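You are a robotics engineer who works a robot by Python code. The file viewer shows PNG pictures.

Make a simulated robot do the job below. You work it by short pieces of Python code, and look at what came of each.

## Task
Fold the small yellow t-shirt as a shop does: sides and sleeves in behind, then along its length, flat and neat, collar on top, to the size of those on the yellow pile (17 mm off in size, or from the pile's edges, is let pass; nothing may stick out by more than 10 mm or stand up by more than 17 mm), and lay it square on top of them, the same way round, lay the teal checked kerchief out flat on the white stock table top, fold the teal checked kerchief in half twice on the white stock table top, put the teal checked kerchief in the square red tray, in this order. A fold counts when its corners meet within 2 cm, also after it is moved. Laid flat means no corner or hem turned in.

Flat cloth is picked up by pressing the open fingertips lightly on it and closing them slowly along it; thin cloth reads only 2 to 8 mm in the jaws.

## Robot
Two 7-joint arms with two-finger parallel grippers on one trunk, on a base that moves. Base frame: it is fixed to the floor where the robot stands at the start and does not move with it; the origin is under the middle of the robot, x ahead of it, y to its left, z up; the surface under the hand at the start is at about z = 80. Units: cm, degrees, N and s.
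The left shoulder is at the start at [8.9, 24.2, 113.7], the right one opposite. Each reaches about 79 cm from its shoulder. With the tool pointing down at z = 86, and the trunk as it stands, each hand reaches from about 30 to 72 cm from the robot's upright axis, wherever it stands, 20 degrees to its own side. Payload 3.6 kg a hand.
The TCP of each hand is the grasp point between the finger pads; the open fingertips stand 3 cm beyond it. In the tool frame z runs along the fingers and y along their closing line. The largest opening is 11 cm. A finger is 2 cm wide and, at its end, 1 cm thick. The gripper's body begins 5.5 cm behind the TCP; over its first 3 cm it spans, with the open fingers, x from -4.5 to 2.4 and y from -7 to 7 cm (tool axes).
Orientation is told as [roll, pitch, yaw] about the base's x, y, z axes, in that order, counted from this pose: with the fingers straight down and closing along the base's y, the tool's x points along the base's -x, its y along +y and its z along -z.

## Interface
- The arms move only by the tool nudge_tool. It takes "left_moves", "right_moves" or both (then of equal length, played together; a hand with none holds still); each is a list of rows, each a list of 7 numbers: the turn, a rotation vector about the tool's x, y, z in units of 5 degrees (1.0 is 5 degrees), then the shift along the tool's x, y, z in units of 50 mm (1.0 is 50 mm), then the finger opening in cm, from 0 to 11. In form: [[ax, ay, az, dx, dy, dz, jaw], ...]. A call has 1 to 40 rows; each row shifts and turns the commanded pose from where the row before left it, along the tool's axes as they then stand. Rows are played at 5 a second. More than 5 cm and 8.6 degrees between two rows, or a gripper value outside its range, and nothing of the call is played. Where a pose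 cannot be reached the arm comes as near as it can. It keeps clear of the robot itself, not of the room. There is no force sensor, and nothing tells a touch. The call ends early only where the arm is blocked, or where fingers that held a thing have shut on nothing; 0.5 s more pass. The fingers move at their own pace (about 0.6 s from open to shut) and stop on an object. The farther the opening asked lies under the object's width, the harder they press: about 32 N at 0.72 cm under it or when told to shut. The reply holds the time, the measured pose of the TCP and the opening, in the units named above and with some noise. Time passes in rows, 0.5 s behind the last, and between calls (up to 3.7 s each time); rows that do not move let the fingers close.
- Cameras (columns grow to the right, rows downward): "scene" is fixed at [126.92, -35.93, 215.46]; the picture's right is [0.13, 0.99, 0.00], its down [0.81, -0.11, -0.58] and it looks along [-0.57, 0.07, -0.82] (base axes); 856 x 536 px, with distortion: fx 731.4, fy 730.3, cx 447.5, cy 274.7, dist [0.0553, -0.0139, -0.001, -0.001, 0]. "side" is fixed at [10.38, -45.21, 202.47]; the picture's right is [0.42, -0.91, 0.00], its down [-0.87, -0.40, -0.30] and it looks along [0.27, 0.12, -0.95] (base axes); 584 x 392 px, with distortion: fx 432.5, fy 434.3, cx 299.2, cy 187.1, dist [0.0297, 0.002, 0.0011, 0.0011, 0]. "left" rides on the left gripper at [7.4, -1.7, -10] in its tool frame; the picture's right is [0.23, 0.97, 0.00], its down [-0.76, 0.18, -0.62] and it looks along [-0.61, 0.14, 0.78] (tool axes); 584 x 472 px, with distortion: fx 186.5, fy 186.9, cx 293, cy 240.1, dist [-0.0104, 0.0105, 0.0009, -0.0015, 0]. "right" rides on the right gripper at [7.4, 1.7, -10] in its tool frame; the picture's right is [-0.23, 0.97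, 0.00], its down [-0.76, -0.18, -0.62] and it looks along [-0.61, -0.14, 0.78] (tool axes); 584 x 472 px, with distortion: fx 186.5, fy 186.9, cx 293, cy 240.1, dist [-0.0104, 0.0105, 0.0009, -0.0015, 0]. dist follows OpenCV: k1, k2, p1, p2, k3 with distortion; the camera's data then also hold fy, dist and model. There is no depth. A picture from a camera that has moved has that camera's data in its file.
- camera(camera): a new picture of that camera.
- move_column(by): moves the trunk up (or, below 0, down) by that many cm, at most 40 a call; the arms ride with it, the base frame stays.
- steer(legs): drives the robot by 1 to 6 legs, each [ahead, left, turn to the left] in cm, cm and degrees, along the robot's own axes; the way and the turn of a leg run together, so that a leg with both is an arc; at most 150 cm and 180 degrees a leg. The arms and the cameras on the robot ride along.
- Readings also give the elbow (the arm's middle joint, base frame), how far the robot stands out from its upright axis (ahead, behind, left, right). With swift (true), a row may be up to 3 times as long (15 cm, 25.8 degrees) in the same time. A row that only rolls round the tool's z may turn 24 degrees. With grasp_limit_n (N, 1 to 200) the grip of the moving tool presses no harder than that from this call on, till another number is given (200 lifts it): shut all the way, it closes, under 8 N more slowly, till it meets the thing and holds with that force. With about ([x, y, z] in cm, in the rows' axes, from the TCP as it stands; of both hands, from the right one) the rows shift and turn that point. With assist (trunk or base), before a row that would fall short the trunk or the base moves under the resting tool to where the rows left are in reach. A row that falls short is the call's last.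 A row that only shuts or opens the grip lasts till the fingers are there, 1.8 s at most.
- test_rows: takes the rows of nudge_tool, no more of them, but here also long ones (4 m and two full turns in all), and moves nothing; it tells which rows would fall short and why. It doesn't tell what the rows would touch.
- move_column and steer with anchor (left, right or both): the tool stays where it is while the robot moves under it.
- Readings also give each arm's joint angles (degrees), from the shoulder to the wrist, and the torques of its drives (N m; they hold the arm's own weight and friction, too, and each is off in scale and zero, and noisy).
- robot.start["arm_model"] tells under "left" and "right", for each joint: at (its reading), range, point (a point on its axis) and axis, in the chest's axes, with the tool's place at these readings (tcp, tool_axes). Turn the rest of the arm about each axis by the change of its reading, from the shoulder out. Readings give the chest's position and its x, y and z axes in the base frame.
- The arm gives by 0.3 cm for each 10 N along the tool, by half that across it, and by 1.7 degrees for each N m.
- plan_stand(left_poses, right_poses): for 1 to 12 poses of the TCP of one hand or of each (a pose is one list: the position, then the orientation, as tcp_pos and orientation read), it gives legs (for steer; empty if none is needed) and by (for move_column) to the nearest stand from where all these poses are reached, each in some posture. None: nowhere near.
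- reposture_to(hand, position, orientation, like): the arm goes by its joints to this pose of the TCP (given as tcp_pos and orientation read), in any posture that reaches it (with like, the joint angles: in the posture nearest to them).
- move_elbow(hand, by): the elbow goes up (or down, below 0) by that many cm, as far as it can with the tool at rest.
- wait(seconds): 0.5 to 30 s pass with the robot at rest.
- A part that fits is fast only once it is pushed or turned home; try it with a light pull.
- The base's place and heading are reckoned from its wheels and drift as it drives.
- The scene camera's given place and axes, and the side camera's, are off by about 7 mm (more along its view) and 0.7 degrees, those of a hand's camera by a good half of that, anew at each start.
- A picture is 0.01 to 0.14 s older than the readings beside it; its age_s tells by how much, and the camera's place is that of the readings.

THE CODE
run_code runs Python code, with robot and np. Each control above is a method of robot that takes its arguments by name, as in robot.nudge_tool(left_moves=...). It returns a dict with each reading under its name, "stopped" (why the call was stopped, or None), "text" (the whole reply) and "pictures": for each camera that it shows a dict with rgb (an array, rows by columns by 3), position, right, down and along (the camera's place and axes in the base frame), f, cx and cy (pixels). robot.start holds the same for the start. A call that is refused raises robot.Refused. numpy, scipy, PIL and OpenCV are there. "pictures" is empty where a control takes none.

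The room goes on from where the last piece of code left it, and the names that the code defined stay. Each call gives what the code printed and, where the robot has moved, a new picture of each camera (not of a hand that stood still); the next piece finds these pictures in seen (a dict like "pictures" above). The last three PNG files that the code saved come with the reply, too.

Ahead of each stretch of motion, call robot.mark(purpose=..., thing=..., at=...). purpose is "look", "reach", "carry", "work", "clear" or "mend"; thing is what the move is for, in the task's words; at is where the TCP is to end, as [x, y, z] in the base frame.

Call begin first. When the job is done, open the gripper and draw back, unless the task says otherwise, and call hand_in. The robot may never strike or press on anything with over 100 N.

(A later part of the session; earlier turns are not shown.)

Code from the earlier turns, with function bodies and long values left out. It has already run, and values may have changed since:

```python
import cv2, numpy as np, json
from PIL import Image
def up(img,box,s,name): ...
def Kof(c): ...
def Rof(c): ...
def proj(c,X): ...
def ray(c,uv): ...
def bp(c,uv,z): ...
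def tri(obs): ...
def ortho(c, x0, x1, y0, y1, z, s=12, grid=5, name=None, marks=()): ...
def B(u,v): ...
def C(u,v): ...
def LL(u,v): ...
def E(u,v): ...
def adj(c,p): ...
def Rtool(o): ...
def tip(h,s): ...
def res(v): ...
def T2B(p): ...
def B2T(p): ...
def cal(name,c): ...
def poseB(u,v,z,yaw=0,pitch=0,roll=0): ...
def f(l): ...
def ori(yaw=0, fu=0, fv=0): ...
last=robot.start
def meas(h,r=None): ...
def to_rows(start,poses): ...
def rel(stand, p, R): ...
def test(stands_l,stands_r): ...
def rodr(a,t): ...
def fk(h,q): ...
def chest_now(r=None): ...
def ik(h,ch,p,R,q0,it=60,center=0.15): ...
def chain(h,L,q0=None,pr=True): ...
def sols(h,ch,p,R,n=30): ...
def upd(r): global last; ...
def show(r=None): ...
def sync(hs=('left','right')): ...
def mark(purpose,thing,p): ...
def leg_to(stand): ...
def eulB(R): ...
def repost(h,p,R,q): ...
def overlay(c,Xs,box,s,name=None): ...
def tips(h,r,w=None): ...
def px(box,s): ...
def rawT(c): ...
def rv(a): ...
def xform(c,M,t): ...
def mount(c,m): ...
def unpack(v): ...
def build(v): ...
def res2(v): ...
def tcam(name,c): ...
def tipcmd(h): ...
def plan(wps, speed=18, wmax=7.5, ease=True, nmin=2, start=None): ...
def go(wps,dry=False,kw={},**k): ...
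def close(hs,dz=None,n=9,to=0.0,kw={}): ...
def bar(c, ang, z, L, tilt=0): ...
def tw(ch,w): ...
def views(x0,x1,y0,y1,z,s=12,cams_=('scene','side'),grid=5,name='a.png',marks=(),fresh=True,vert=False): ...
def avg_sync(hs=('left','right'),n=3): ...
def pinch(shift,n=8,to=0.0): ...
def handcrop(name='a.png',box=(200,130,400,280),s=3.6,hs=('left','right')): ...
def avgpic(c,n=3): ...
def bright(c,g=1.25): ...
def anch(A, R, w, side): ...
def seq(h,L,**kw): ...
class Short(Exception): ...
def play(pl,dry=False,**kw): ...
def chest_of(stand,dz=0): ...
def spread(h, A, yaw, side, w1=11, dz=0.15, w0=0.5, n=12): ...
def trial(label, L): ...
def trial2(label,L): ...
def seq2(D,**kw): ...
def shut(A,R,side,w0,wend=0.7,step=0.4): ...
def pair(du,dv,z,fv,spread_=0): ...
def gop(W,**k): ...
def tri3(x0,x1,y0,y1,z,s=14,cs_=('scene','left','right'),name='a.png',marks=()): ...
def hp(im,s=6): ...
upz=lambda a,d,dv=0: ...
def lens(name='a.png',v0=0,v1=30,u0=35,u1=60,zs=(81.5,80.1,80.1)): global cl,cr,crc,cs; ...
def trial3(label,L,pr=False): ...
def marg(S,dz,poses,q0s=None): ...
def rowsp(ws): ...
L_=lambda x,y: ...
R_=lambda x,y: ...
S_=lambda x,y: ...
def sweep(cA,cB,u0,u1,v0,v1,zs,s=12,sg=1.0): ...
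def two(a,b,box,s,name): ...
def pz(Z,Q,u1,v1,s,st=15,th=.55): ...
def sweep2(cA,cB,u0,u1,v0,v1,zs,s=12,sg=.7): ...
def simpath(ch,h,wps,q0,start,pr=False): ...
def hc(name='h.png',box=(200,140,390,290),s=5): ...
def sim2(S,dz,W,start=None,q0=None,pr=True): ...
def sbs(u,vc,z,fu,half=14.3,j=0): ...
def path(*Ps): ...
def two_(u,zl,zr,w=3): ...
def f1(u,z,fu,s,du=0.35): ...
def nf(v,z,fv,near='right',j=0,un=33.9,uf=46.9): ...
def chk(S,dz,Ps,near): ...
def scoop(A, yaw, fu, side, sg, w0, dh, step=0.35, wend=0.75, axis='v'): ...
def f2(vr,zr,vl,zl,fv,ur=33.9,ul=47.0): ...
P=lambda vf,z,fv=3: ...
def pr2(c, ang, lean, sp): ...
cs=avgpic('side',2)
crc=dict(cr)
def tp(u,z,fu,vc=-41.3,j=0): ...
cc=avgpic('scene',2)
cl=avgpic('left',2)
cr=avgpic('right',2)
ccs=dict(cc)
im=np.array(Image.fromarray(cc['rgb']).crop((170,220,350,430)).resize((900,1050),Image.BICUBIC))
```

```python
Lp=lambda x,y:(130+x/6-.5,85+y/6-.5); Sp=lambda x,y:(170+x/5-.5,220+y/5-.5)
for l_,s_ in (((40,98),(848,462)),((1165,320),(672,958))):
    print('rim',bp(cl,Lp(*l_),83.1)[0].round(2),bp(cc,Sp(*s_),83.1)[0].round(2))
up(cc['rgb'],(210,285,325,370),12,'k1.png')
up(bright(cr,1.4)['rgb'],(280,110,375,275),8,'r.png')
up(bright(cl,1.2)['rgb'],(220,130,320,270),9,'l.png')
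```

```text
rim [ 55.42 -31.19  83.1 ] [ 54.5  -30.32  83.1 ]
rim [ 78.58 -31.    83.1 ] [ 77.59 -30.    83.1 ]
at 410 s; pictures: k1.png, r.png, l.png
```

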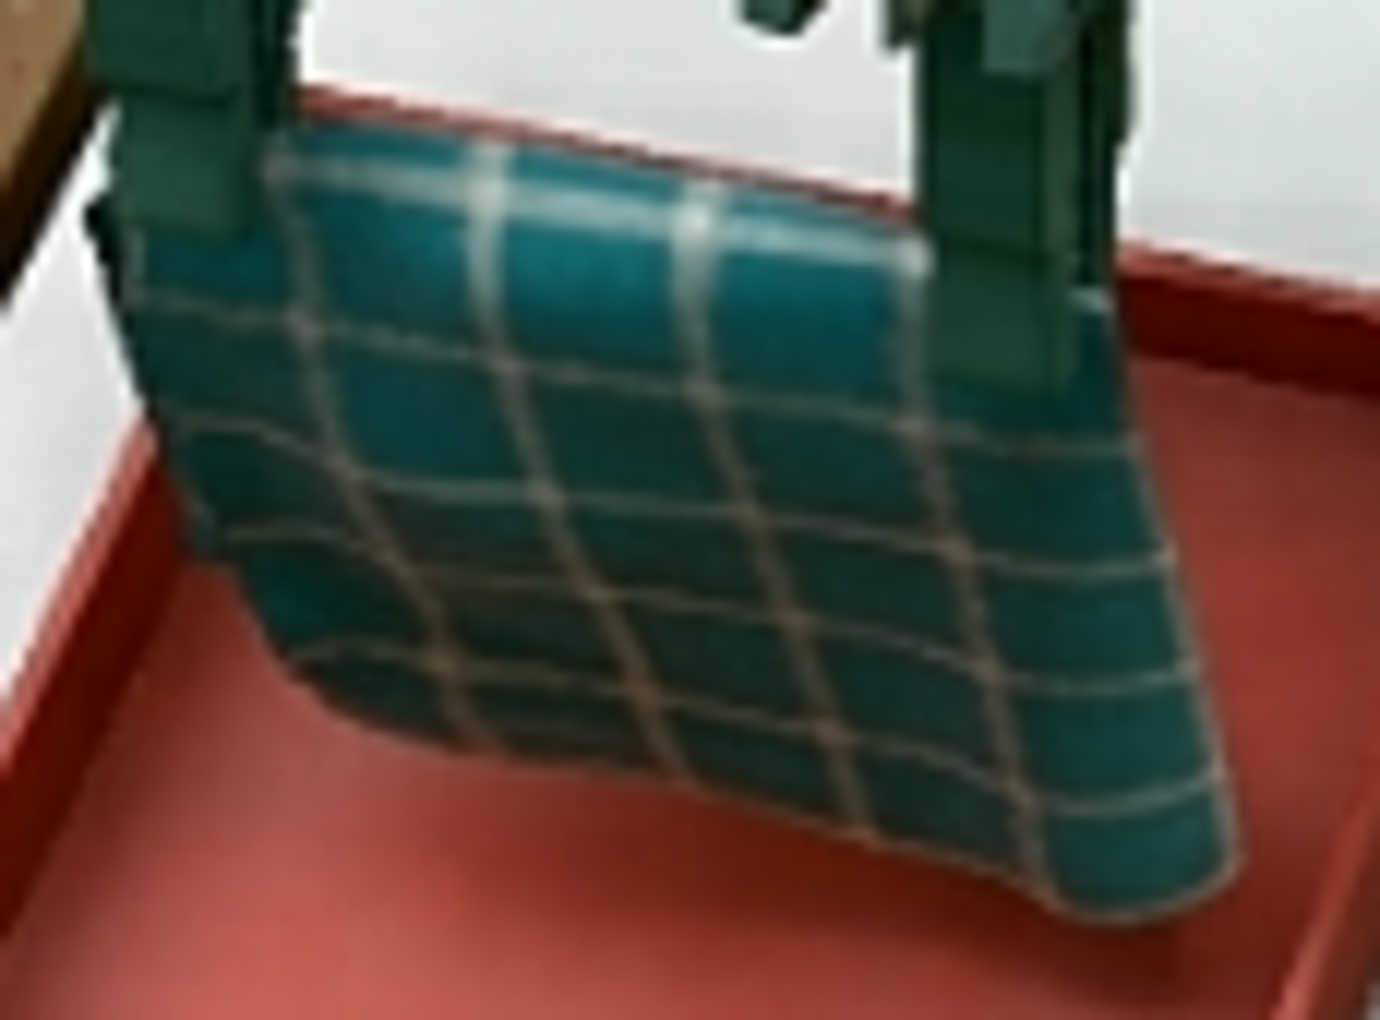

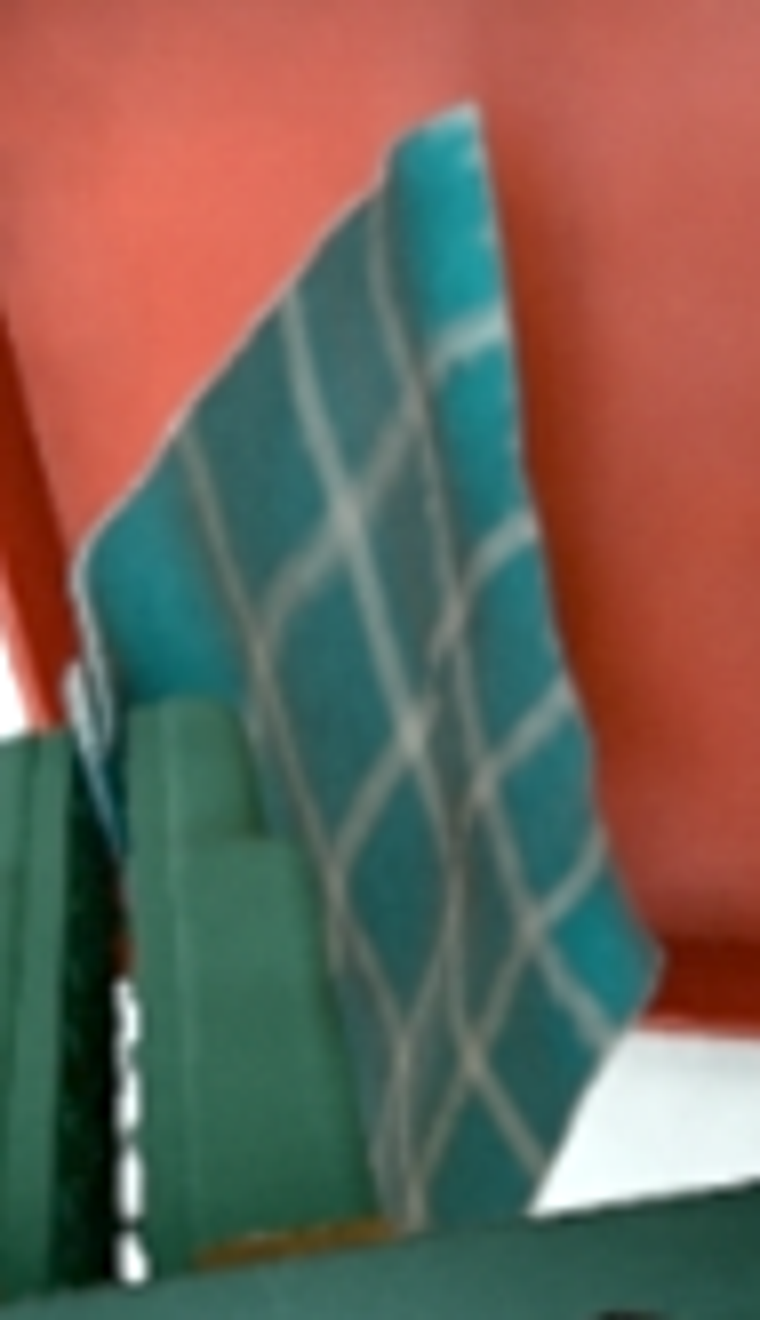

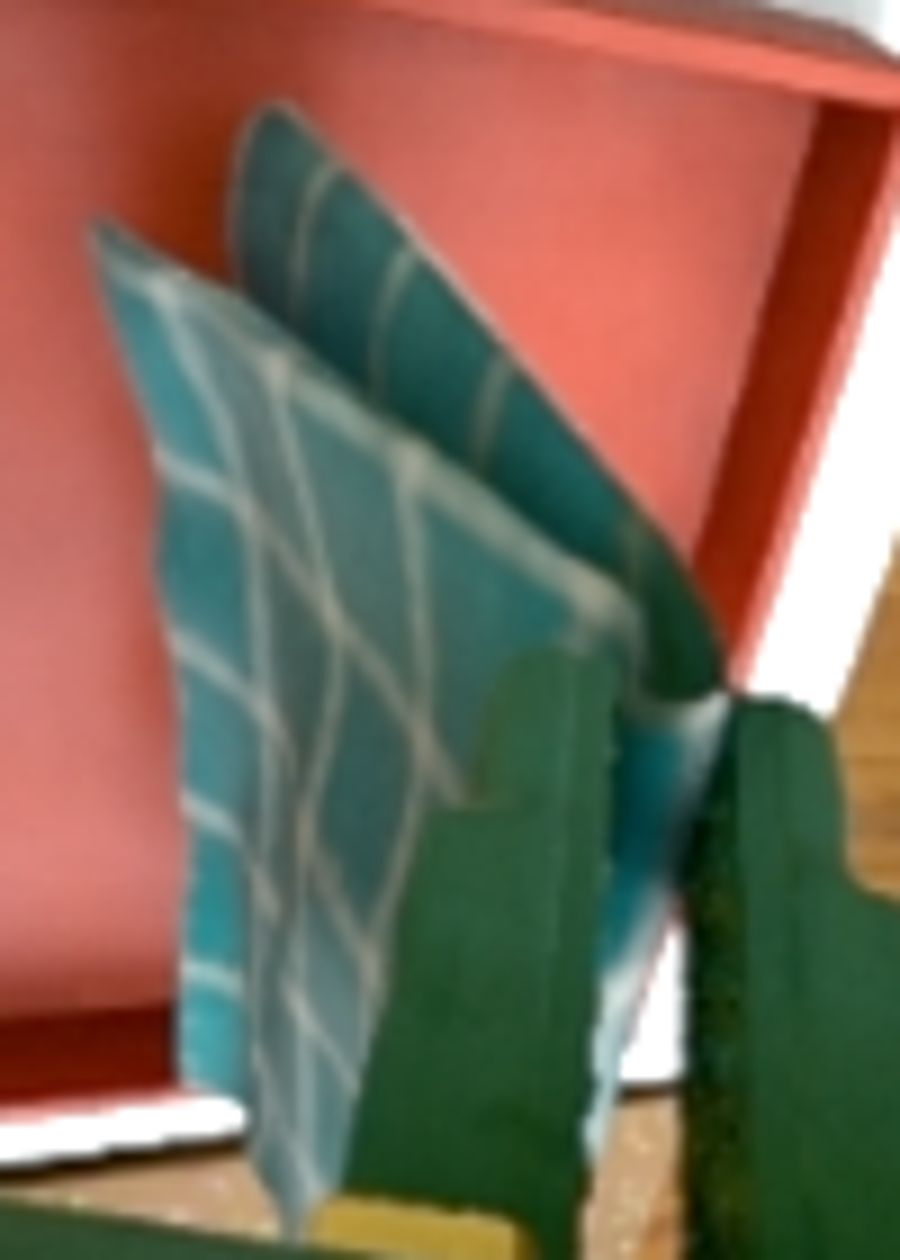

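```python
ccs=dict(cc);ccs['position']=cc['position']+np.array([0.95,-.85,0])
K=lambda x,y:(210+x/12-.5,285+y/12-.5);L9=lambda x,y:(220+x/9-.5,130+y/9-.5);R8=lambda x,y:(280+x/8-.5,110+y/8-.5)
print('far half, left edge')
for s_,l_ in (((1140,440),(640,520)),((1170,555),(505,357)),((1195,668),(412,243)),((1220,770),(335,160)),((1243,865),(285,100))):
    X,e=tri([(ccs,K(*s_)),(cl,L9(*l_))]);print(X.round(1),e)
crc=dict(cr);crc['position']=cr['position']+np.array([0,-1.1,-.25])
print('near half, bottom edge')
for l_,r_ in (((90,225),(662,960)),((155,460),(600,835)),((168,630),(565,685)),((182,805),(532,520)),((182,970),(505,320)),((178,1085),(472,103))):
    X,e=tri([(cl,L9(*l_)),(crc,R8(*r_))]);print(X.round(1),e)
print(tri([(ccs,K(195,555)),(crc,R8(472,103))]))
```

```text
far half, left edge
[ 66.9 -32.6  97.2] [array([-0.3, -0.2]), array([ 0.1, -0.7])]
[ 66.9 -32.7  93.6] [array([ 0., -0.]), array([-0.,  0.])]
[ 67.  -32.7  90.1] [array([0.1, 0. ]), array([-0. ,  0.2])]
[ 67.  -32.8  86.7] [array([ 0., -0.]), array([-0.,  0.])]
[ 67.1 -32.9  83.6] [array([-0.2, -0.1]), array([-0. , -0.4])]
near half, bottom edge
[ 64.  -34.6  85.2] [array([-1. , -0.1]), array([-0.8,  0. ])]
[ 65.  -37.8  85.6] [array([-0.6, -0.1]), array([-0.5,  0. ])]
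[ 65.5 -40.9  85.4] [array([-0., -0.]), array([-0., -0.])]
[ 65.9 -44.2  85.7] [array([-0.1, -0. ]), array([-0.2,  0. ])]
[ 66.  -47.6  86.3] [array([-0.2, -0. ]), array([-0.2,  0. ])]
[ 66.2 -50.5  86.5] [array([ 0.2, -0. ]), array([ 0.4, -0.1])]
(array([ 66.4695143 , -50.70915922,  86.26958188]), [array([ 1.5, -0.6]), array([-1.9, -2.1])])
at 410 s; pictures: none, as the robot has not moved
```

```python
def tp(u,z,fu,vc=-41.75,j=0): return {'left':((u,vc+6.12,z),ori(-90,fu,-1),j),'right':((u,vc-6.12,z+.27),ori(90,fu,1),j)}
W1=path(tp(75,100.6,42,-41.2),tp(81.2,100,55),tp(81.5,96.4,55))
W2=path(tp(81.2,95.3,55),tp(79,94.1,52),tp(75,92,46),tp(70.5,88.3,38),tp(66,84.3,29),tp(61.7,81.7,23))
sim2((0.1,-41.2,.8),-3,{h:W1[h]+W2[h] for h in W1})
mark('carry','teal checked kerchief',(60.5,-35.6,84.5))
go(W1,speed=13);show()
cl=avgpic('left',1);cr=avgpic('right',1);hc(box=(150,90,440,290),s=3)
```

```text
left [  79.   16.  -73.   86.   79. -105.    7.] mg 27 err 0.0 q4 51.0 86.0
    right [  76.   19.  -67.   90.   79. -109.    7.] mg 31 err 0.0 q4 57.0 90.0
left tcp [ 79.14 -35.7   98.15] tip [ 81.6  -35.76  96.43] d [ 0.1  -0.12  0.03] dR [ 0.1  0.1 -0.4] w 0.89 q [94.4, 3.2, -73.9, 50.4, 50.8, -67.8, -17.4] tq [18.85, 1.52, 6.48, 1.02, -0.73, -0.18, -0.12]
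right tcp [ 79.08 -47.87  98.41] tip [ 81.54 -47.83  96.69] d [0.04 0.04 0.02] dR [-0.2  0.1  0.1] w 0.4 q [89.8, 7.7, -64.7, 56.9, 46.7, -73.3, -19.1] tq [18.77, 0.36, 5.26, 1.06, -0.85, -0.4, 0.03]
stand [  0.2 -41.2] 0.8 chest [  8.4 -40.9 111.1] t 412.8
at 413 s; pictures: scene, right, left, side, h.png
```

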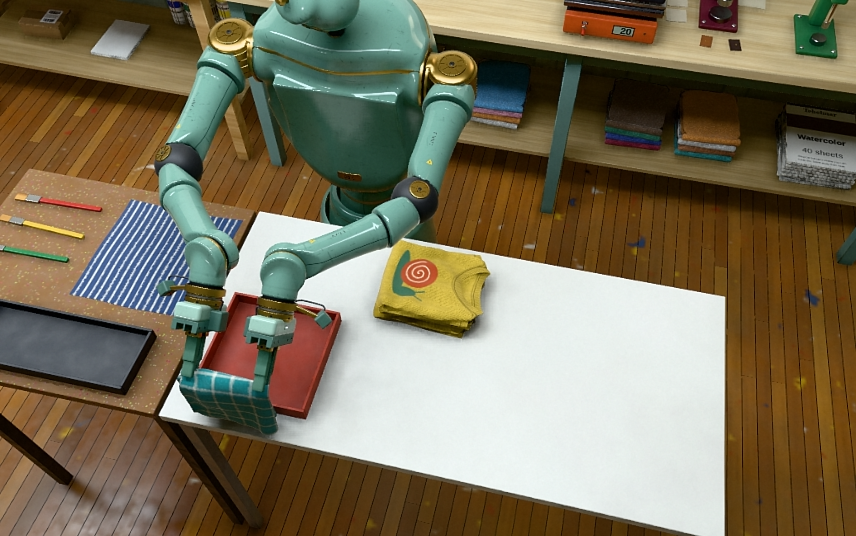

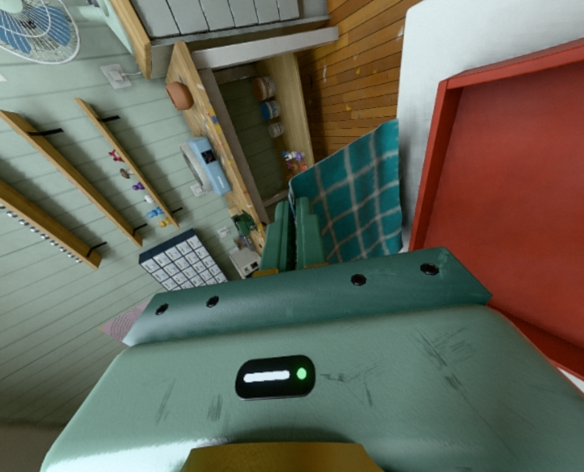

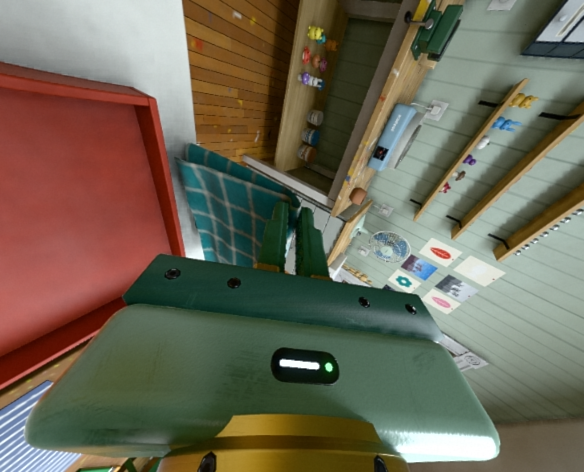

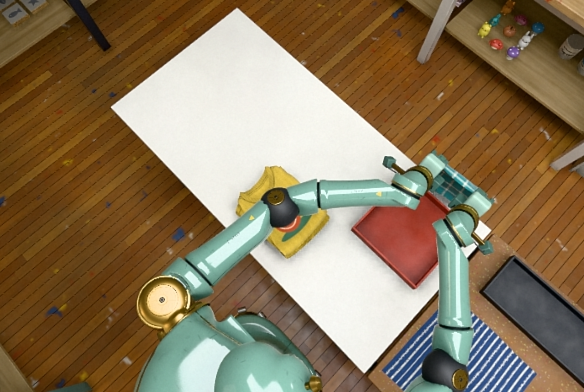

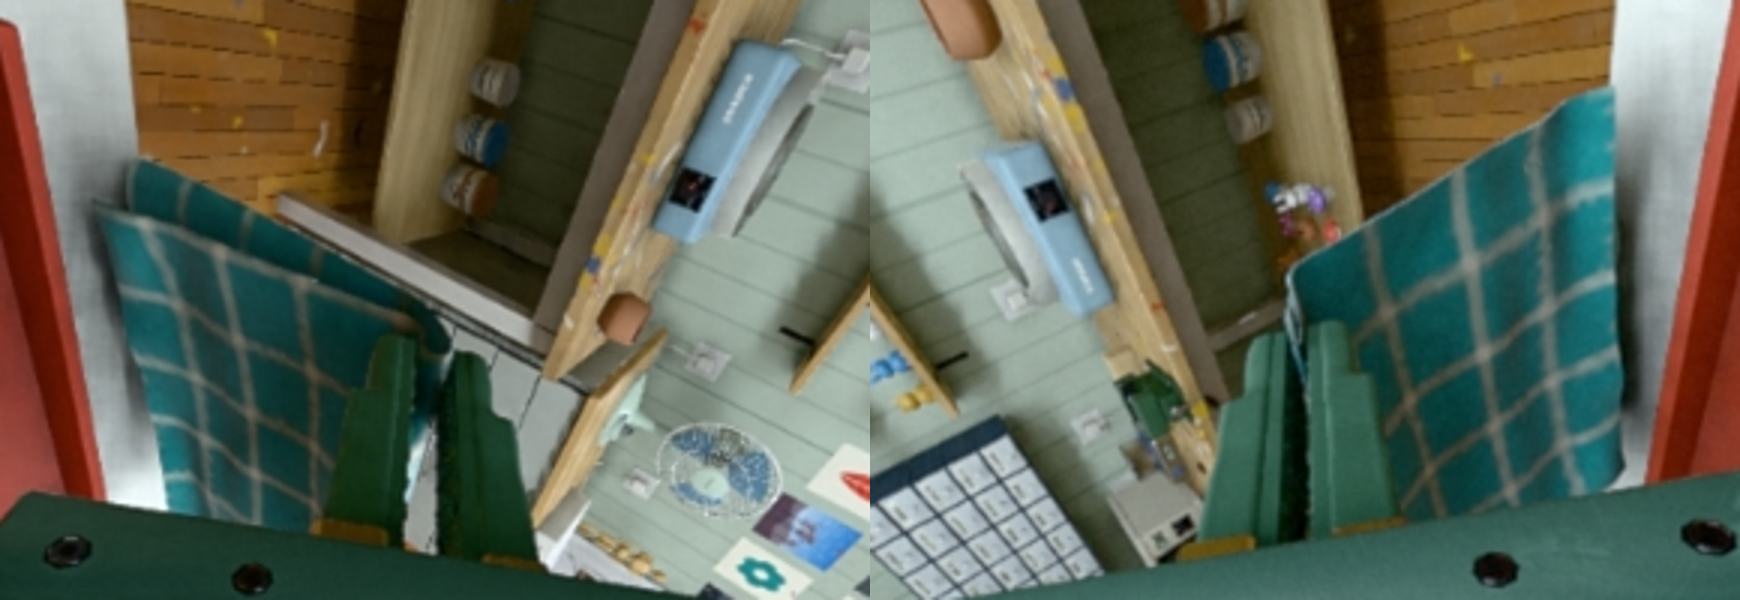

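```python
go(W2,speed=9);show();print(B2T(last['left_elbow']).round(1))
cl=avgpic('left',4);cr=avgpic('right',4);cc=avgpic('scene',6);cs=avgpic('side',4)
a=np.array(Image.fromarray(cl['rgb']).crop((240,140,460,290)).resize((880,600),Image.BICUBIC));b=np.array(Image.fromarray(bright(cr)['rgb']).crop((125,140,345,290)).resize((880,600),Image.BICUBIC))
Image.fromarray(np.hstack([a,b])).save('h.png')
Image.fromarray(np.hstack([ortho(c,53,81,-56,-28,80.6,30,1) for c in (cc,cs)])).save('o.png')
```

```text
left tcp [ 60.53 -35.6   84.46] tip [ 61.7  -35.64  81.7 ] d [ 0.   -0.02 -0.  ] dR [0.2 0.  0.1] w 0.89 q [81.7, 16.4, -76.3, 86.3, 80.7, -103.0, 7.7] tq [15.27, 0.48, 8.32, 1.77, -0.43, -0.32, -0.14]
right tcp [ 60.44 -47.94  84.69] tip [ 61.62 -47.89  81.93] d [-0.09 -0.02 -0.04] dR [ 0.  -0.1  0.1] w 0.4 q [73.7, 19.0, -65.0, 90.7, 78.0, -111.3, 6.5] tq [15.72, -0.93, 6.13, 1.96, -0.41, -0.3, 0.01]
stand [  0.2 -41.2] 0.8 chest [  8.4 -40.9 111.1] t 418.5
[ 38.7 -10.3 100.2]
at 419 s; pictures: scene, right, left, side, h.png, o.png
```

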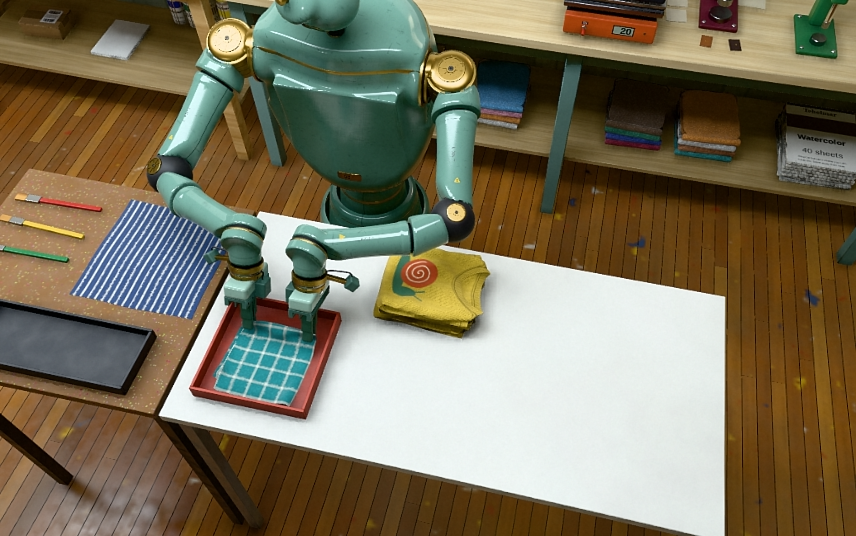

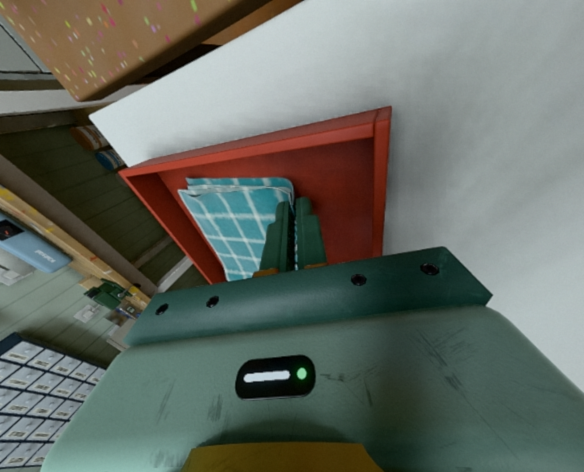

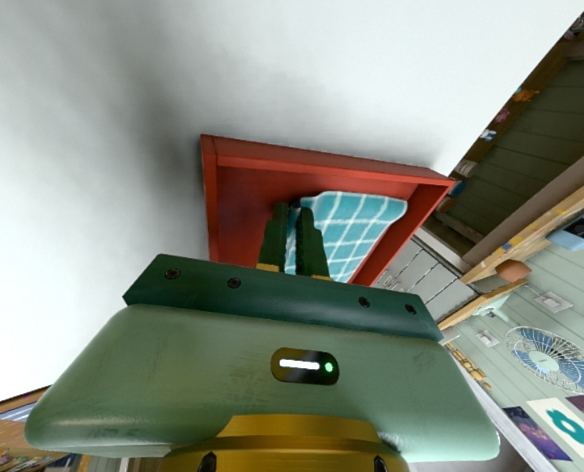

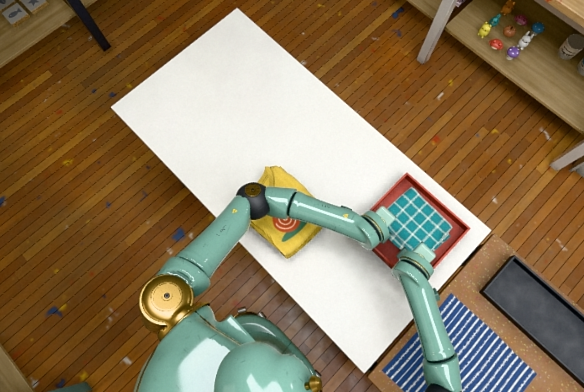

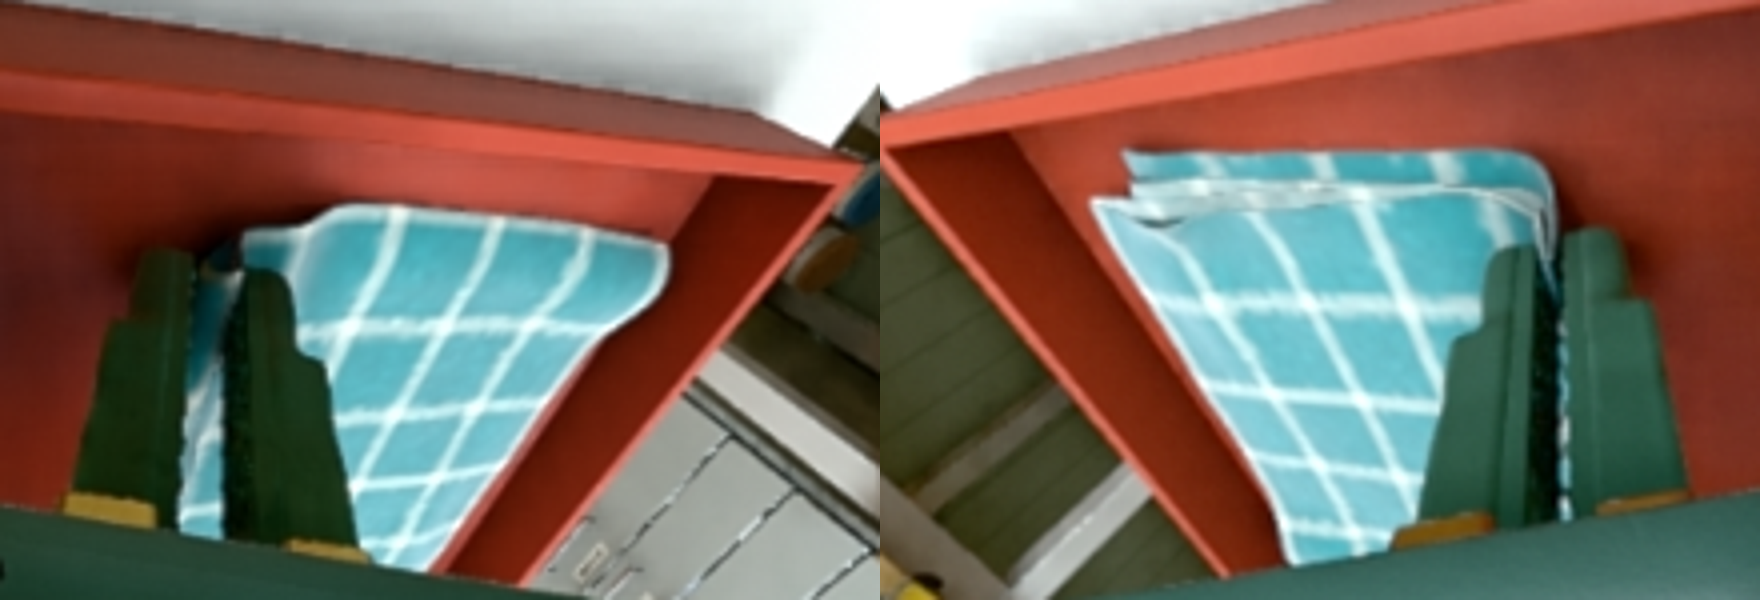

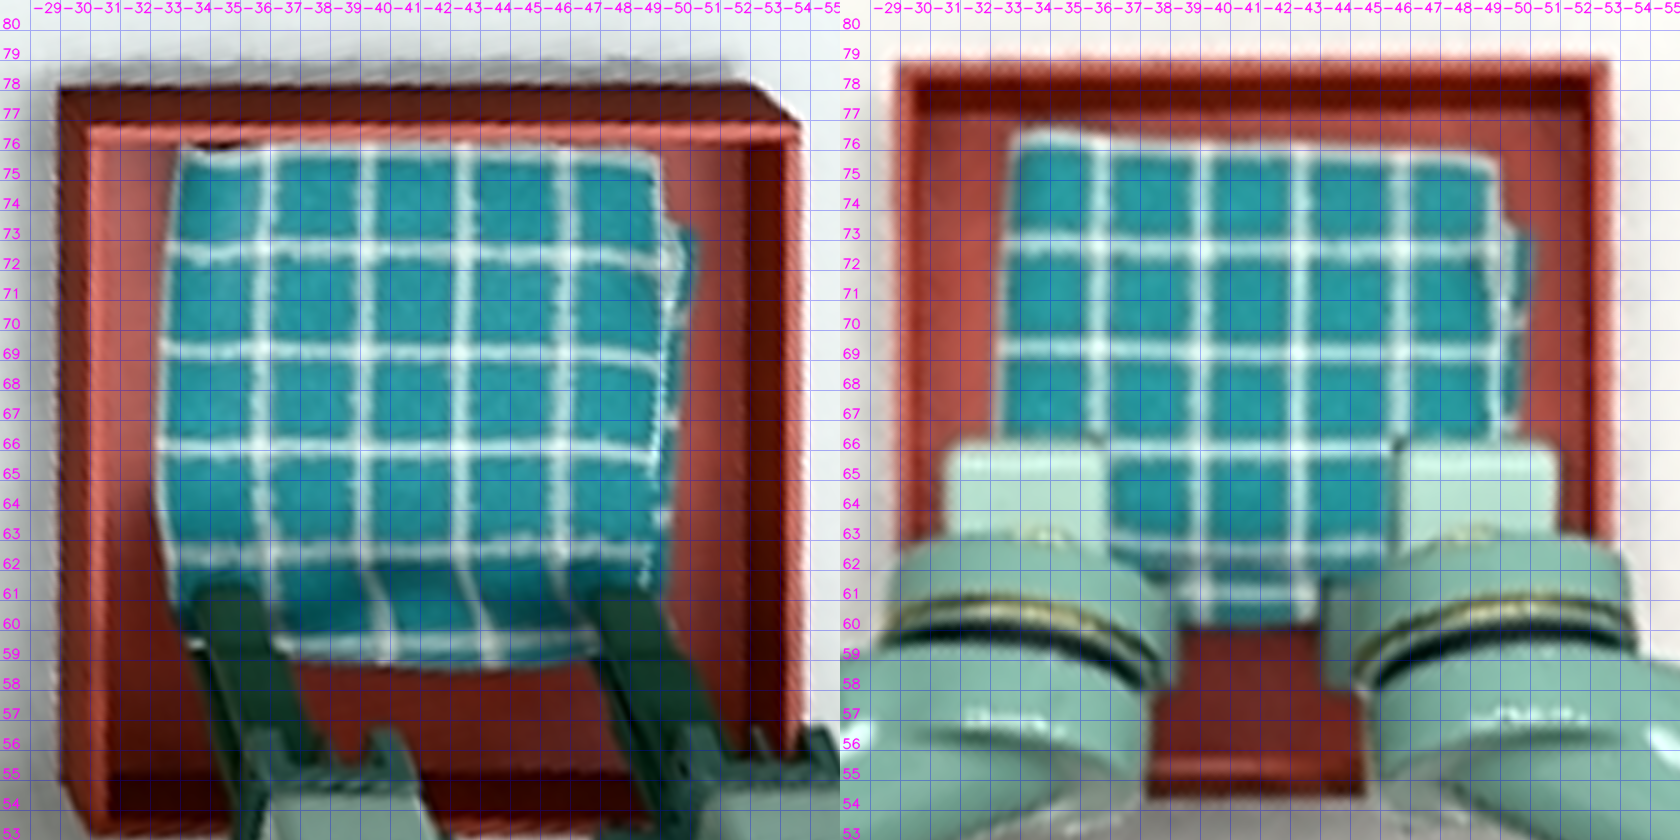

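```python
mark('work','teal checked kerchief',(64,-35.6,84))
go(path(tp(62.6,81.4,28),tp(64,81.3,31),tp(65.5,81.3,31)),speed=3.5);show()
def look():
    global cl,cr,cc,cs
    cl=avgpic('left',4);cr=avgpic('right',4);cc=avgpic('scene',6);cs=avgpic('side',6)
    a=np.array(Image.fromarray(cl['rgb']).crop((240,140,460,290)).resize((880,600),Image.BICUBIC));b=np.array(Image.fromarray(bright(cr)['rgb']).crop((125,140,345,290)).resize((880,600),Image.BICUBIC))
    Image.fromarray(np.hstack([a,b])).save('h.png')
    Image.fromarray(np.hstack([ortho(c,53,81,-56,-28,80.6,30,1) for c in (cc,cs)])).save('o.png')
look()
```

```text
left tcp [ 63.96 -35.64  83.9 ] tip [ 65.51 -35.68  81.33] d [ 0.01 -0.06  0.03] dR [0.2 0.  0.1] w 0.89 q [80.6, 15.0, -76.8, 81.9, 68.5, -94.3, 3.1] tq [15.84, -0.03, 7.97, 2.18, -0.48, -0.25, -0.11]
right tcp [ 63.83 -47.9   84.2 ] tip [ 65.38 -47.85  81.63] d [-0.13  0.02  0.06] dR [-0.2 -0.2  0.1] w 0.4 q [73.0, 18.0, -65.8, 86.8, 65.3, -101.4, 0.7] tq [14.75, -0.32, 5.55, 1.58, -0.43, -0.28, 0.0]
stand [  0.2 -41.2] 0.8 chest [  8.3 -40.9 111.1] t 420.5
at 421 s; pictures: scene, right, left, side, h.png, o.png
```

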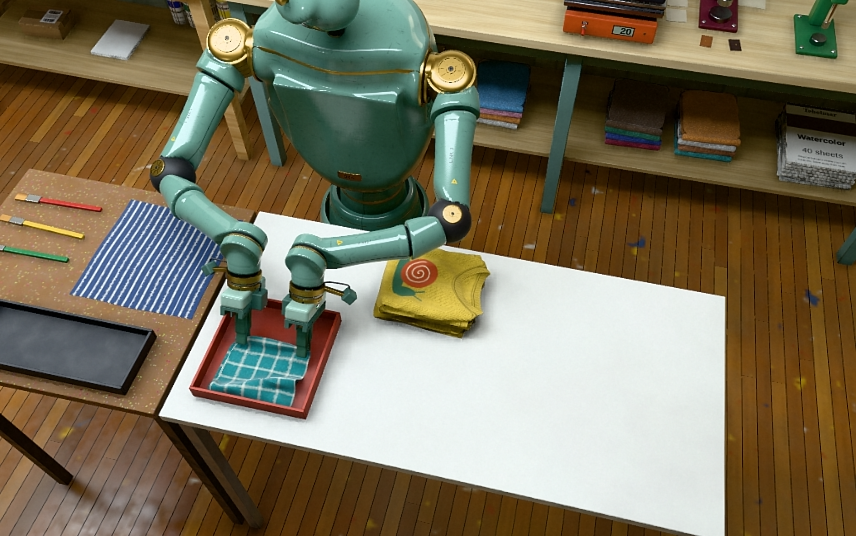

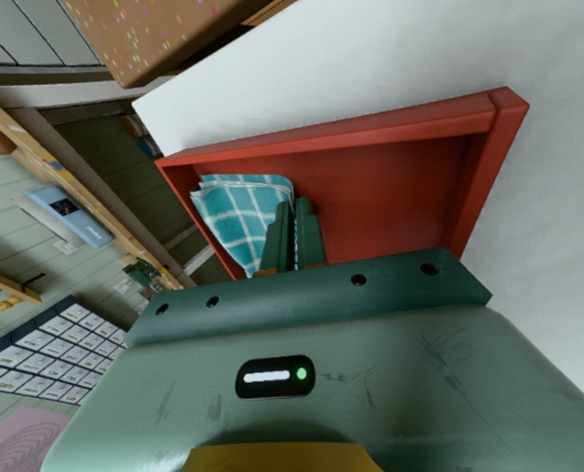

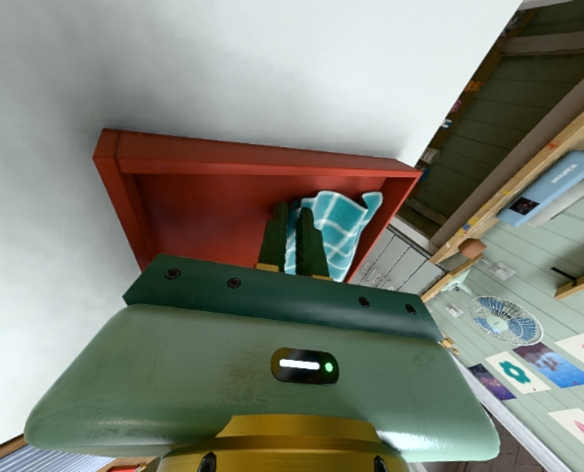

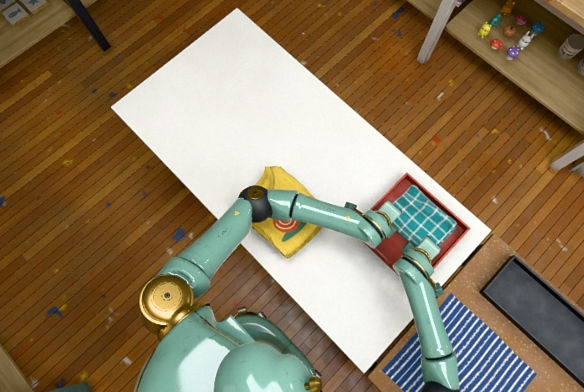

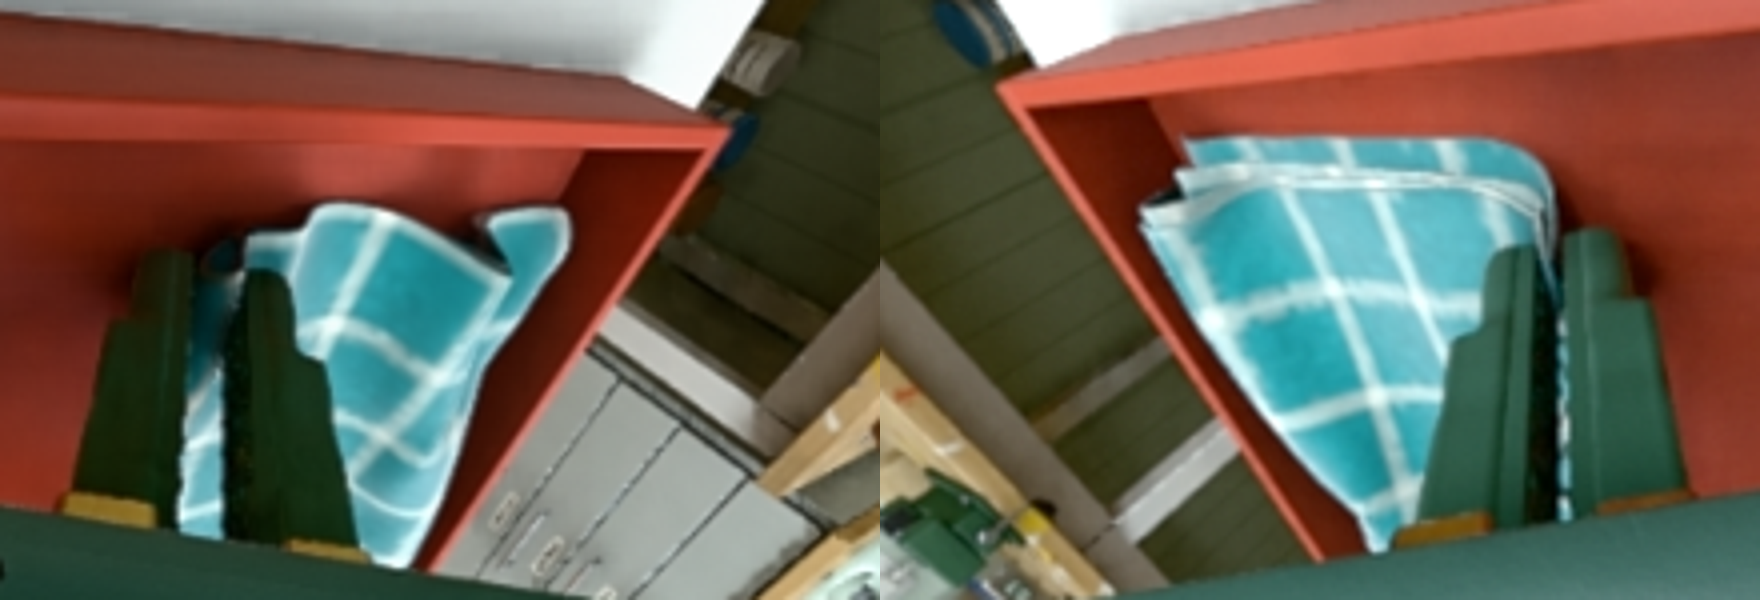

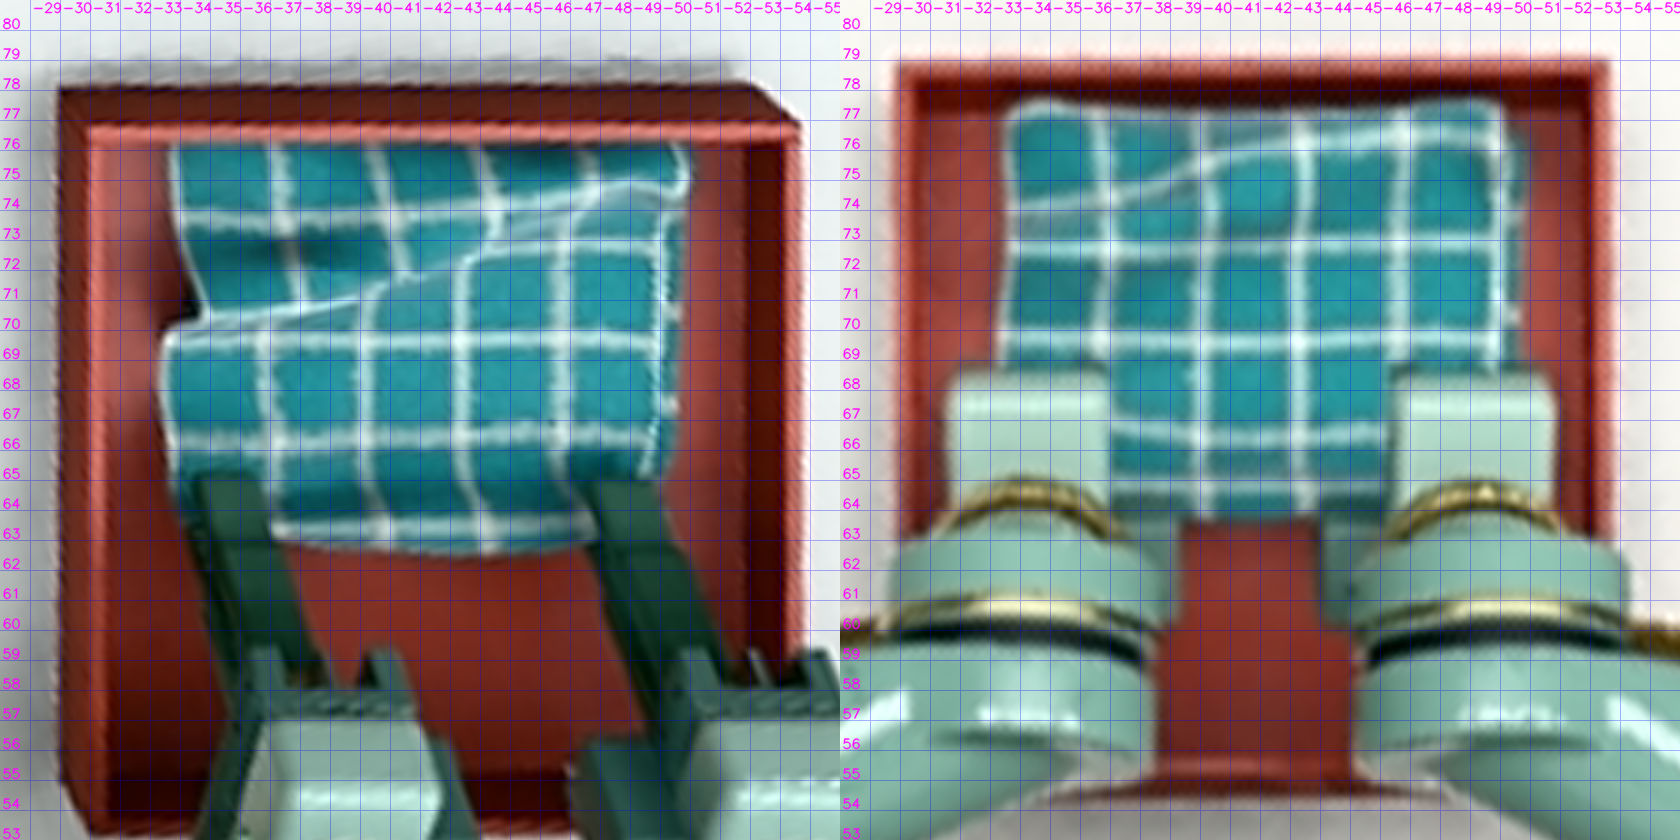

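```python
mark('clear','teal checked kerchief',(62,-35.6,86))
D={'left':[],'right':[]}
for w,fu,zz in ((1.5,29,81.15),(2.3,26,81.1),(3.1,22,81.1),(3.9,18,81.2),(4.5,14,81.5)):
    for h,v_,yaw,fv,dz,w0 in (('left',-35.63,-90,-1,0,.9),('right',-47.87,90,1,.35,.4)):
        ww=w if h=='left' else w-.3
        R=ori(yaw,fu,fv);c_,s_=np.cos(np.radians(fu)),np.sin(np.radians(fu))
        D[h].append((np.array([65.5+w0/2-ww/2*c_-.1,v_,zz+dz+ww/2*s_]),R,ww))
seq2(D);show();look()
```

```text
left tcp [ 62.96 -35.62  84.95] tip [ 63.69 -35.66  82.04] d [ 0.02 -0.04 -0.  ] dR [ 0.2 -0.1  0.2] w 4.49 q [84.4, 10.8, -73.3, 70.7, 90.5, -105.4, -1.5] tq [16.44, 0.0, 7.29, 2.62, -0.26, 0.0, -0.04]
right tcp [ 62.82 -47.98  85.26] tip [ 63.54 -47.92  82.35] d [-0.02 -0.06 -0.01] dR [0.  0.1 0.3] w 4.19 q [78.1, 13.9, -62.7, 75.8, 87.9, -114.1, -0.5] tq [16.36, -0.82, 5.86, 2.92, -0.25, -0.01, 0.07]
stand [  0.2 -41.2] 0.8 chest [  8.4 -40.9 111.1] t 422.3
at 422 s; pictures: scene, right, left, side, h.png, o.png
```

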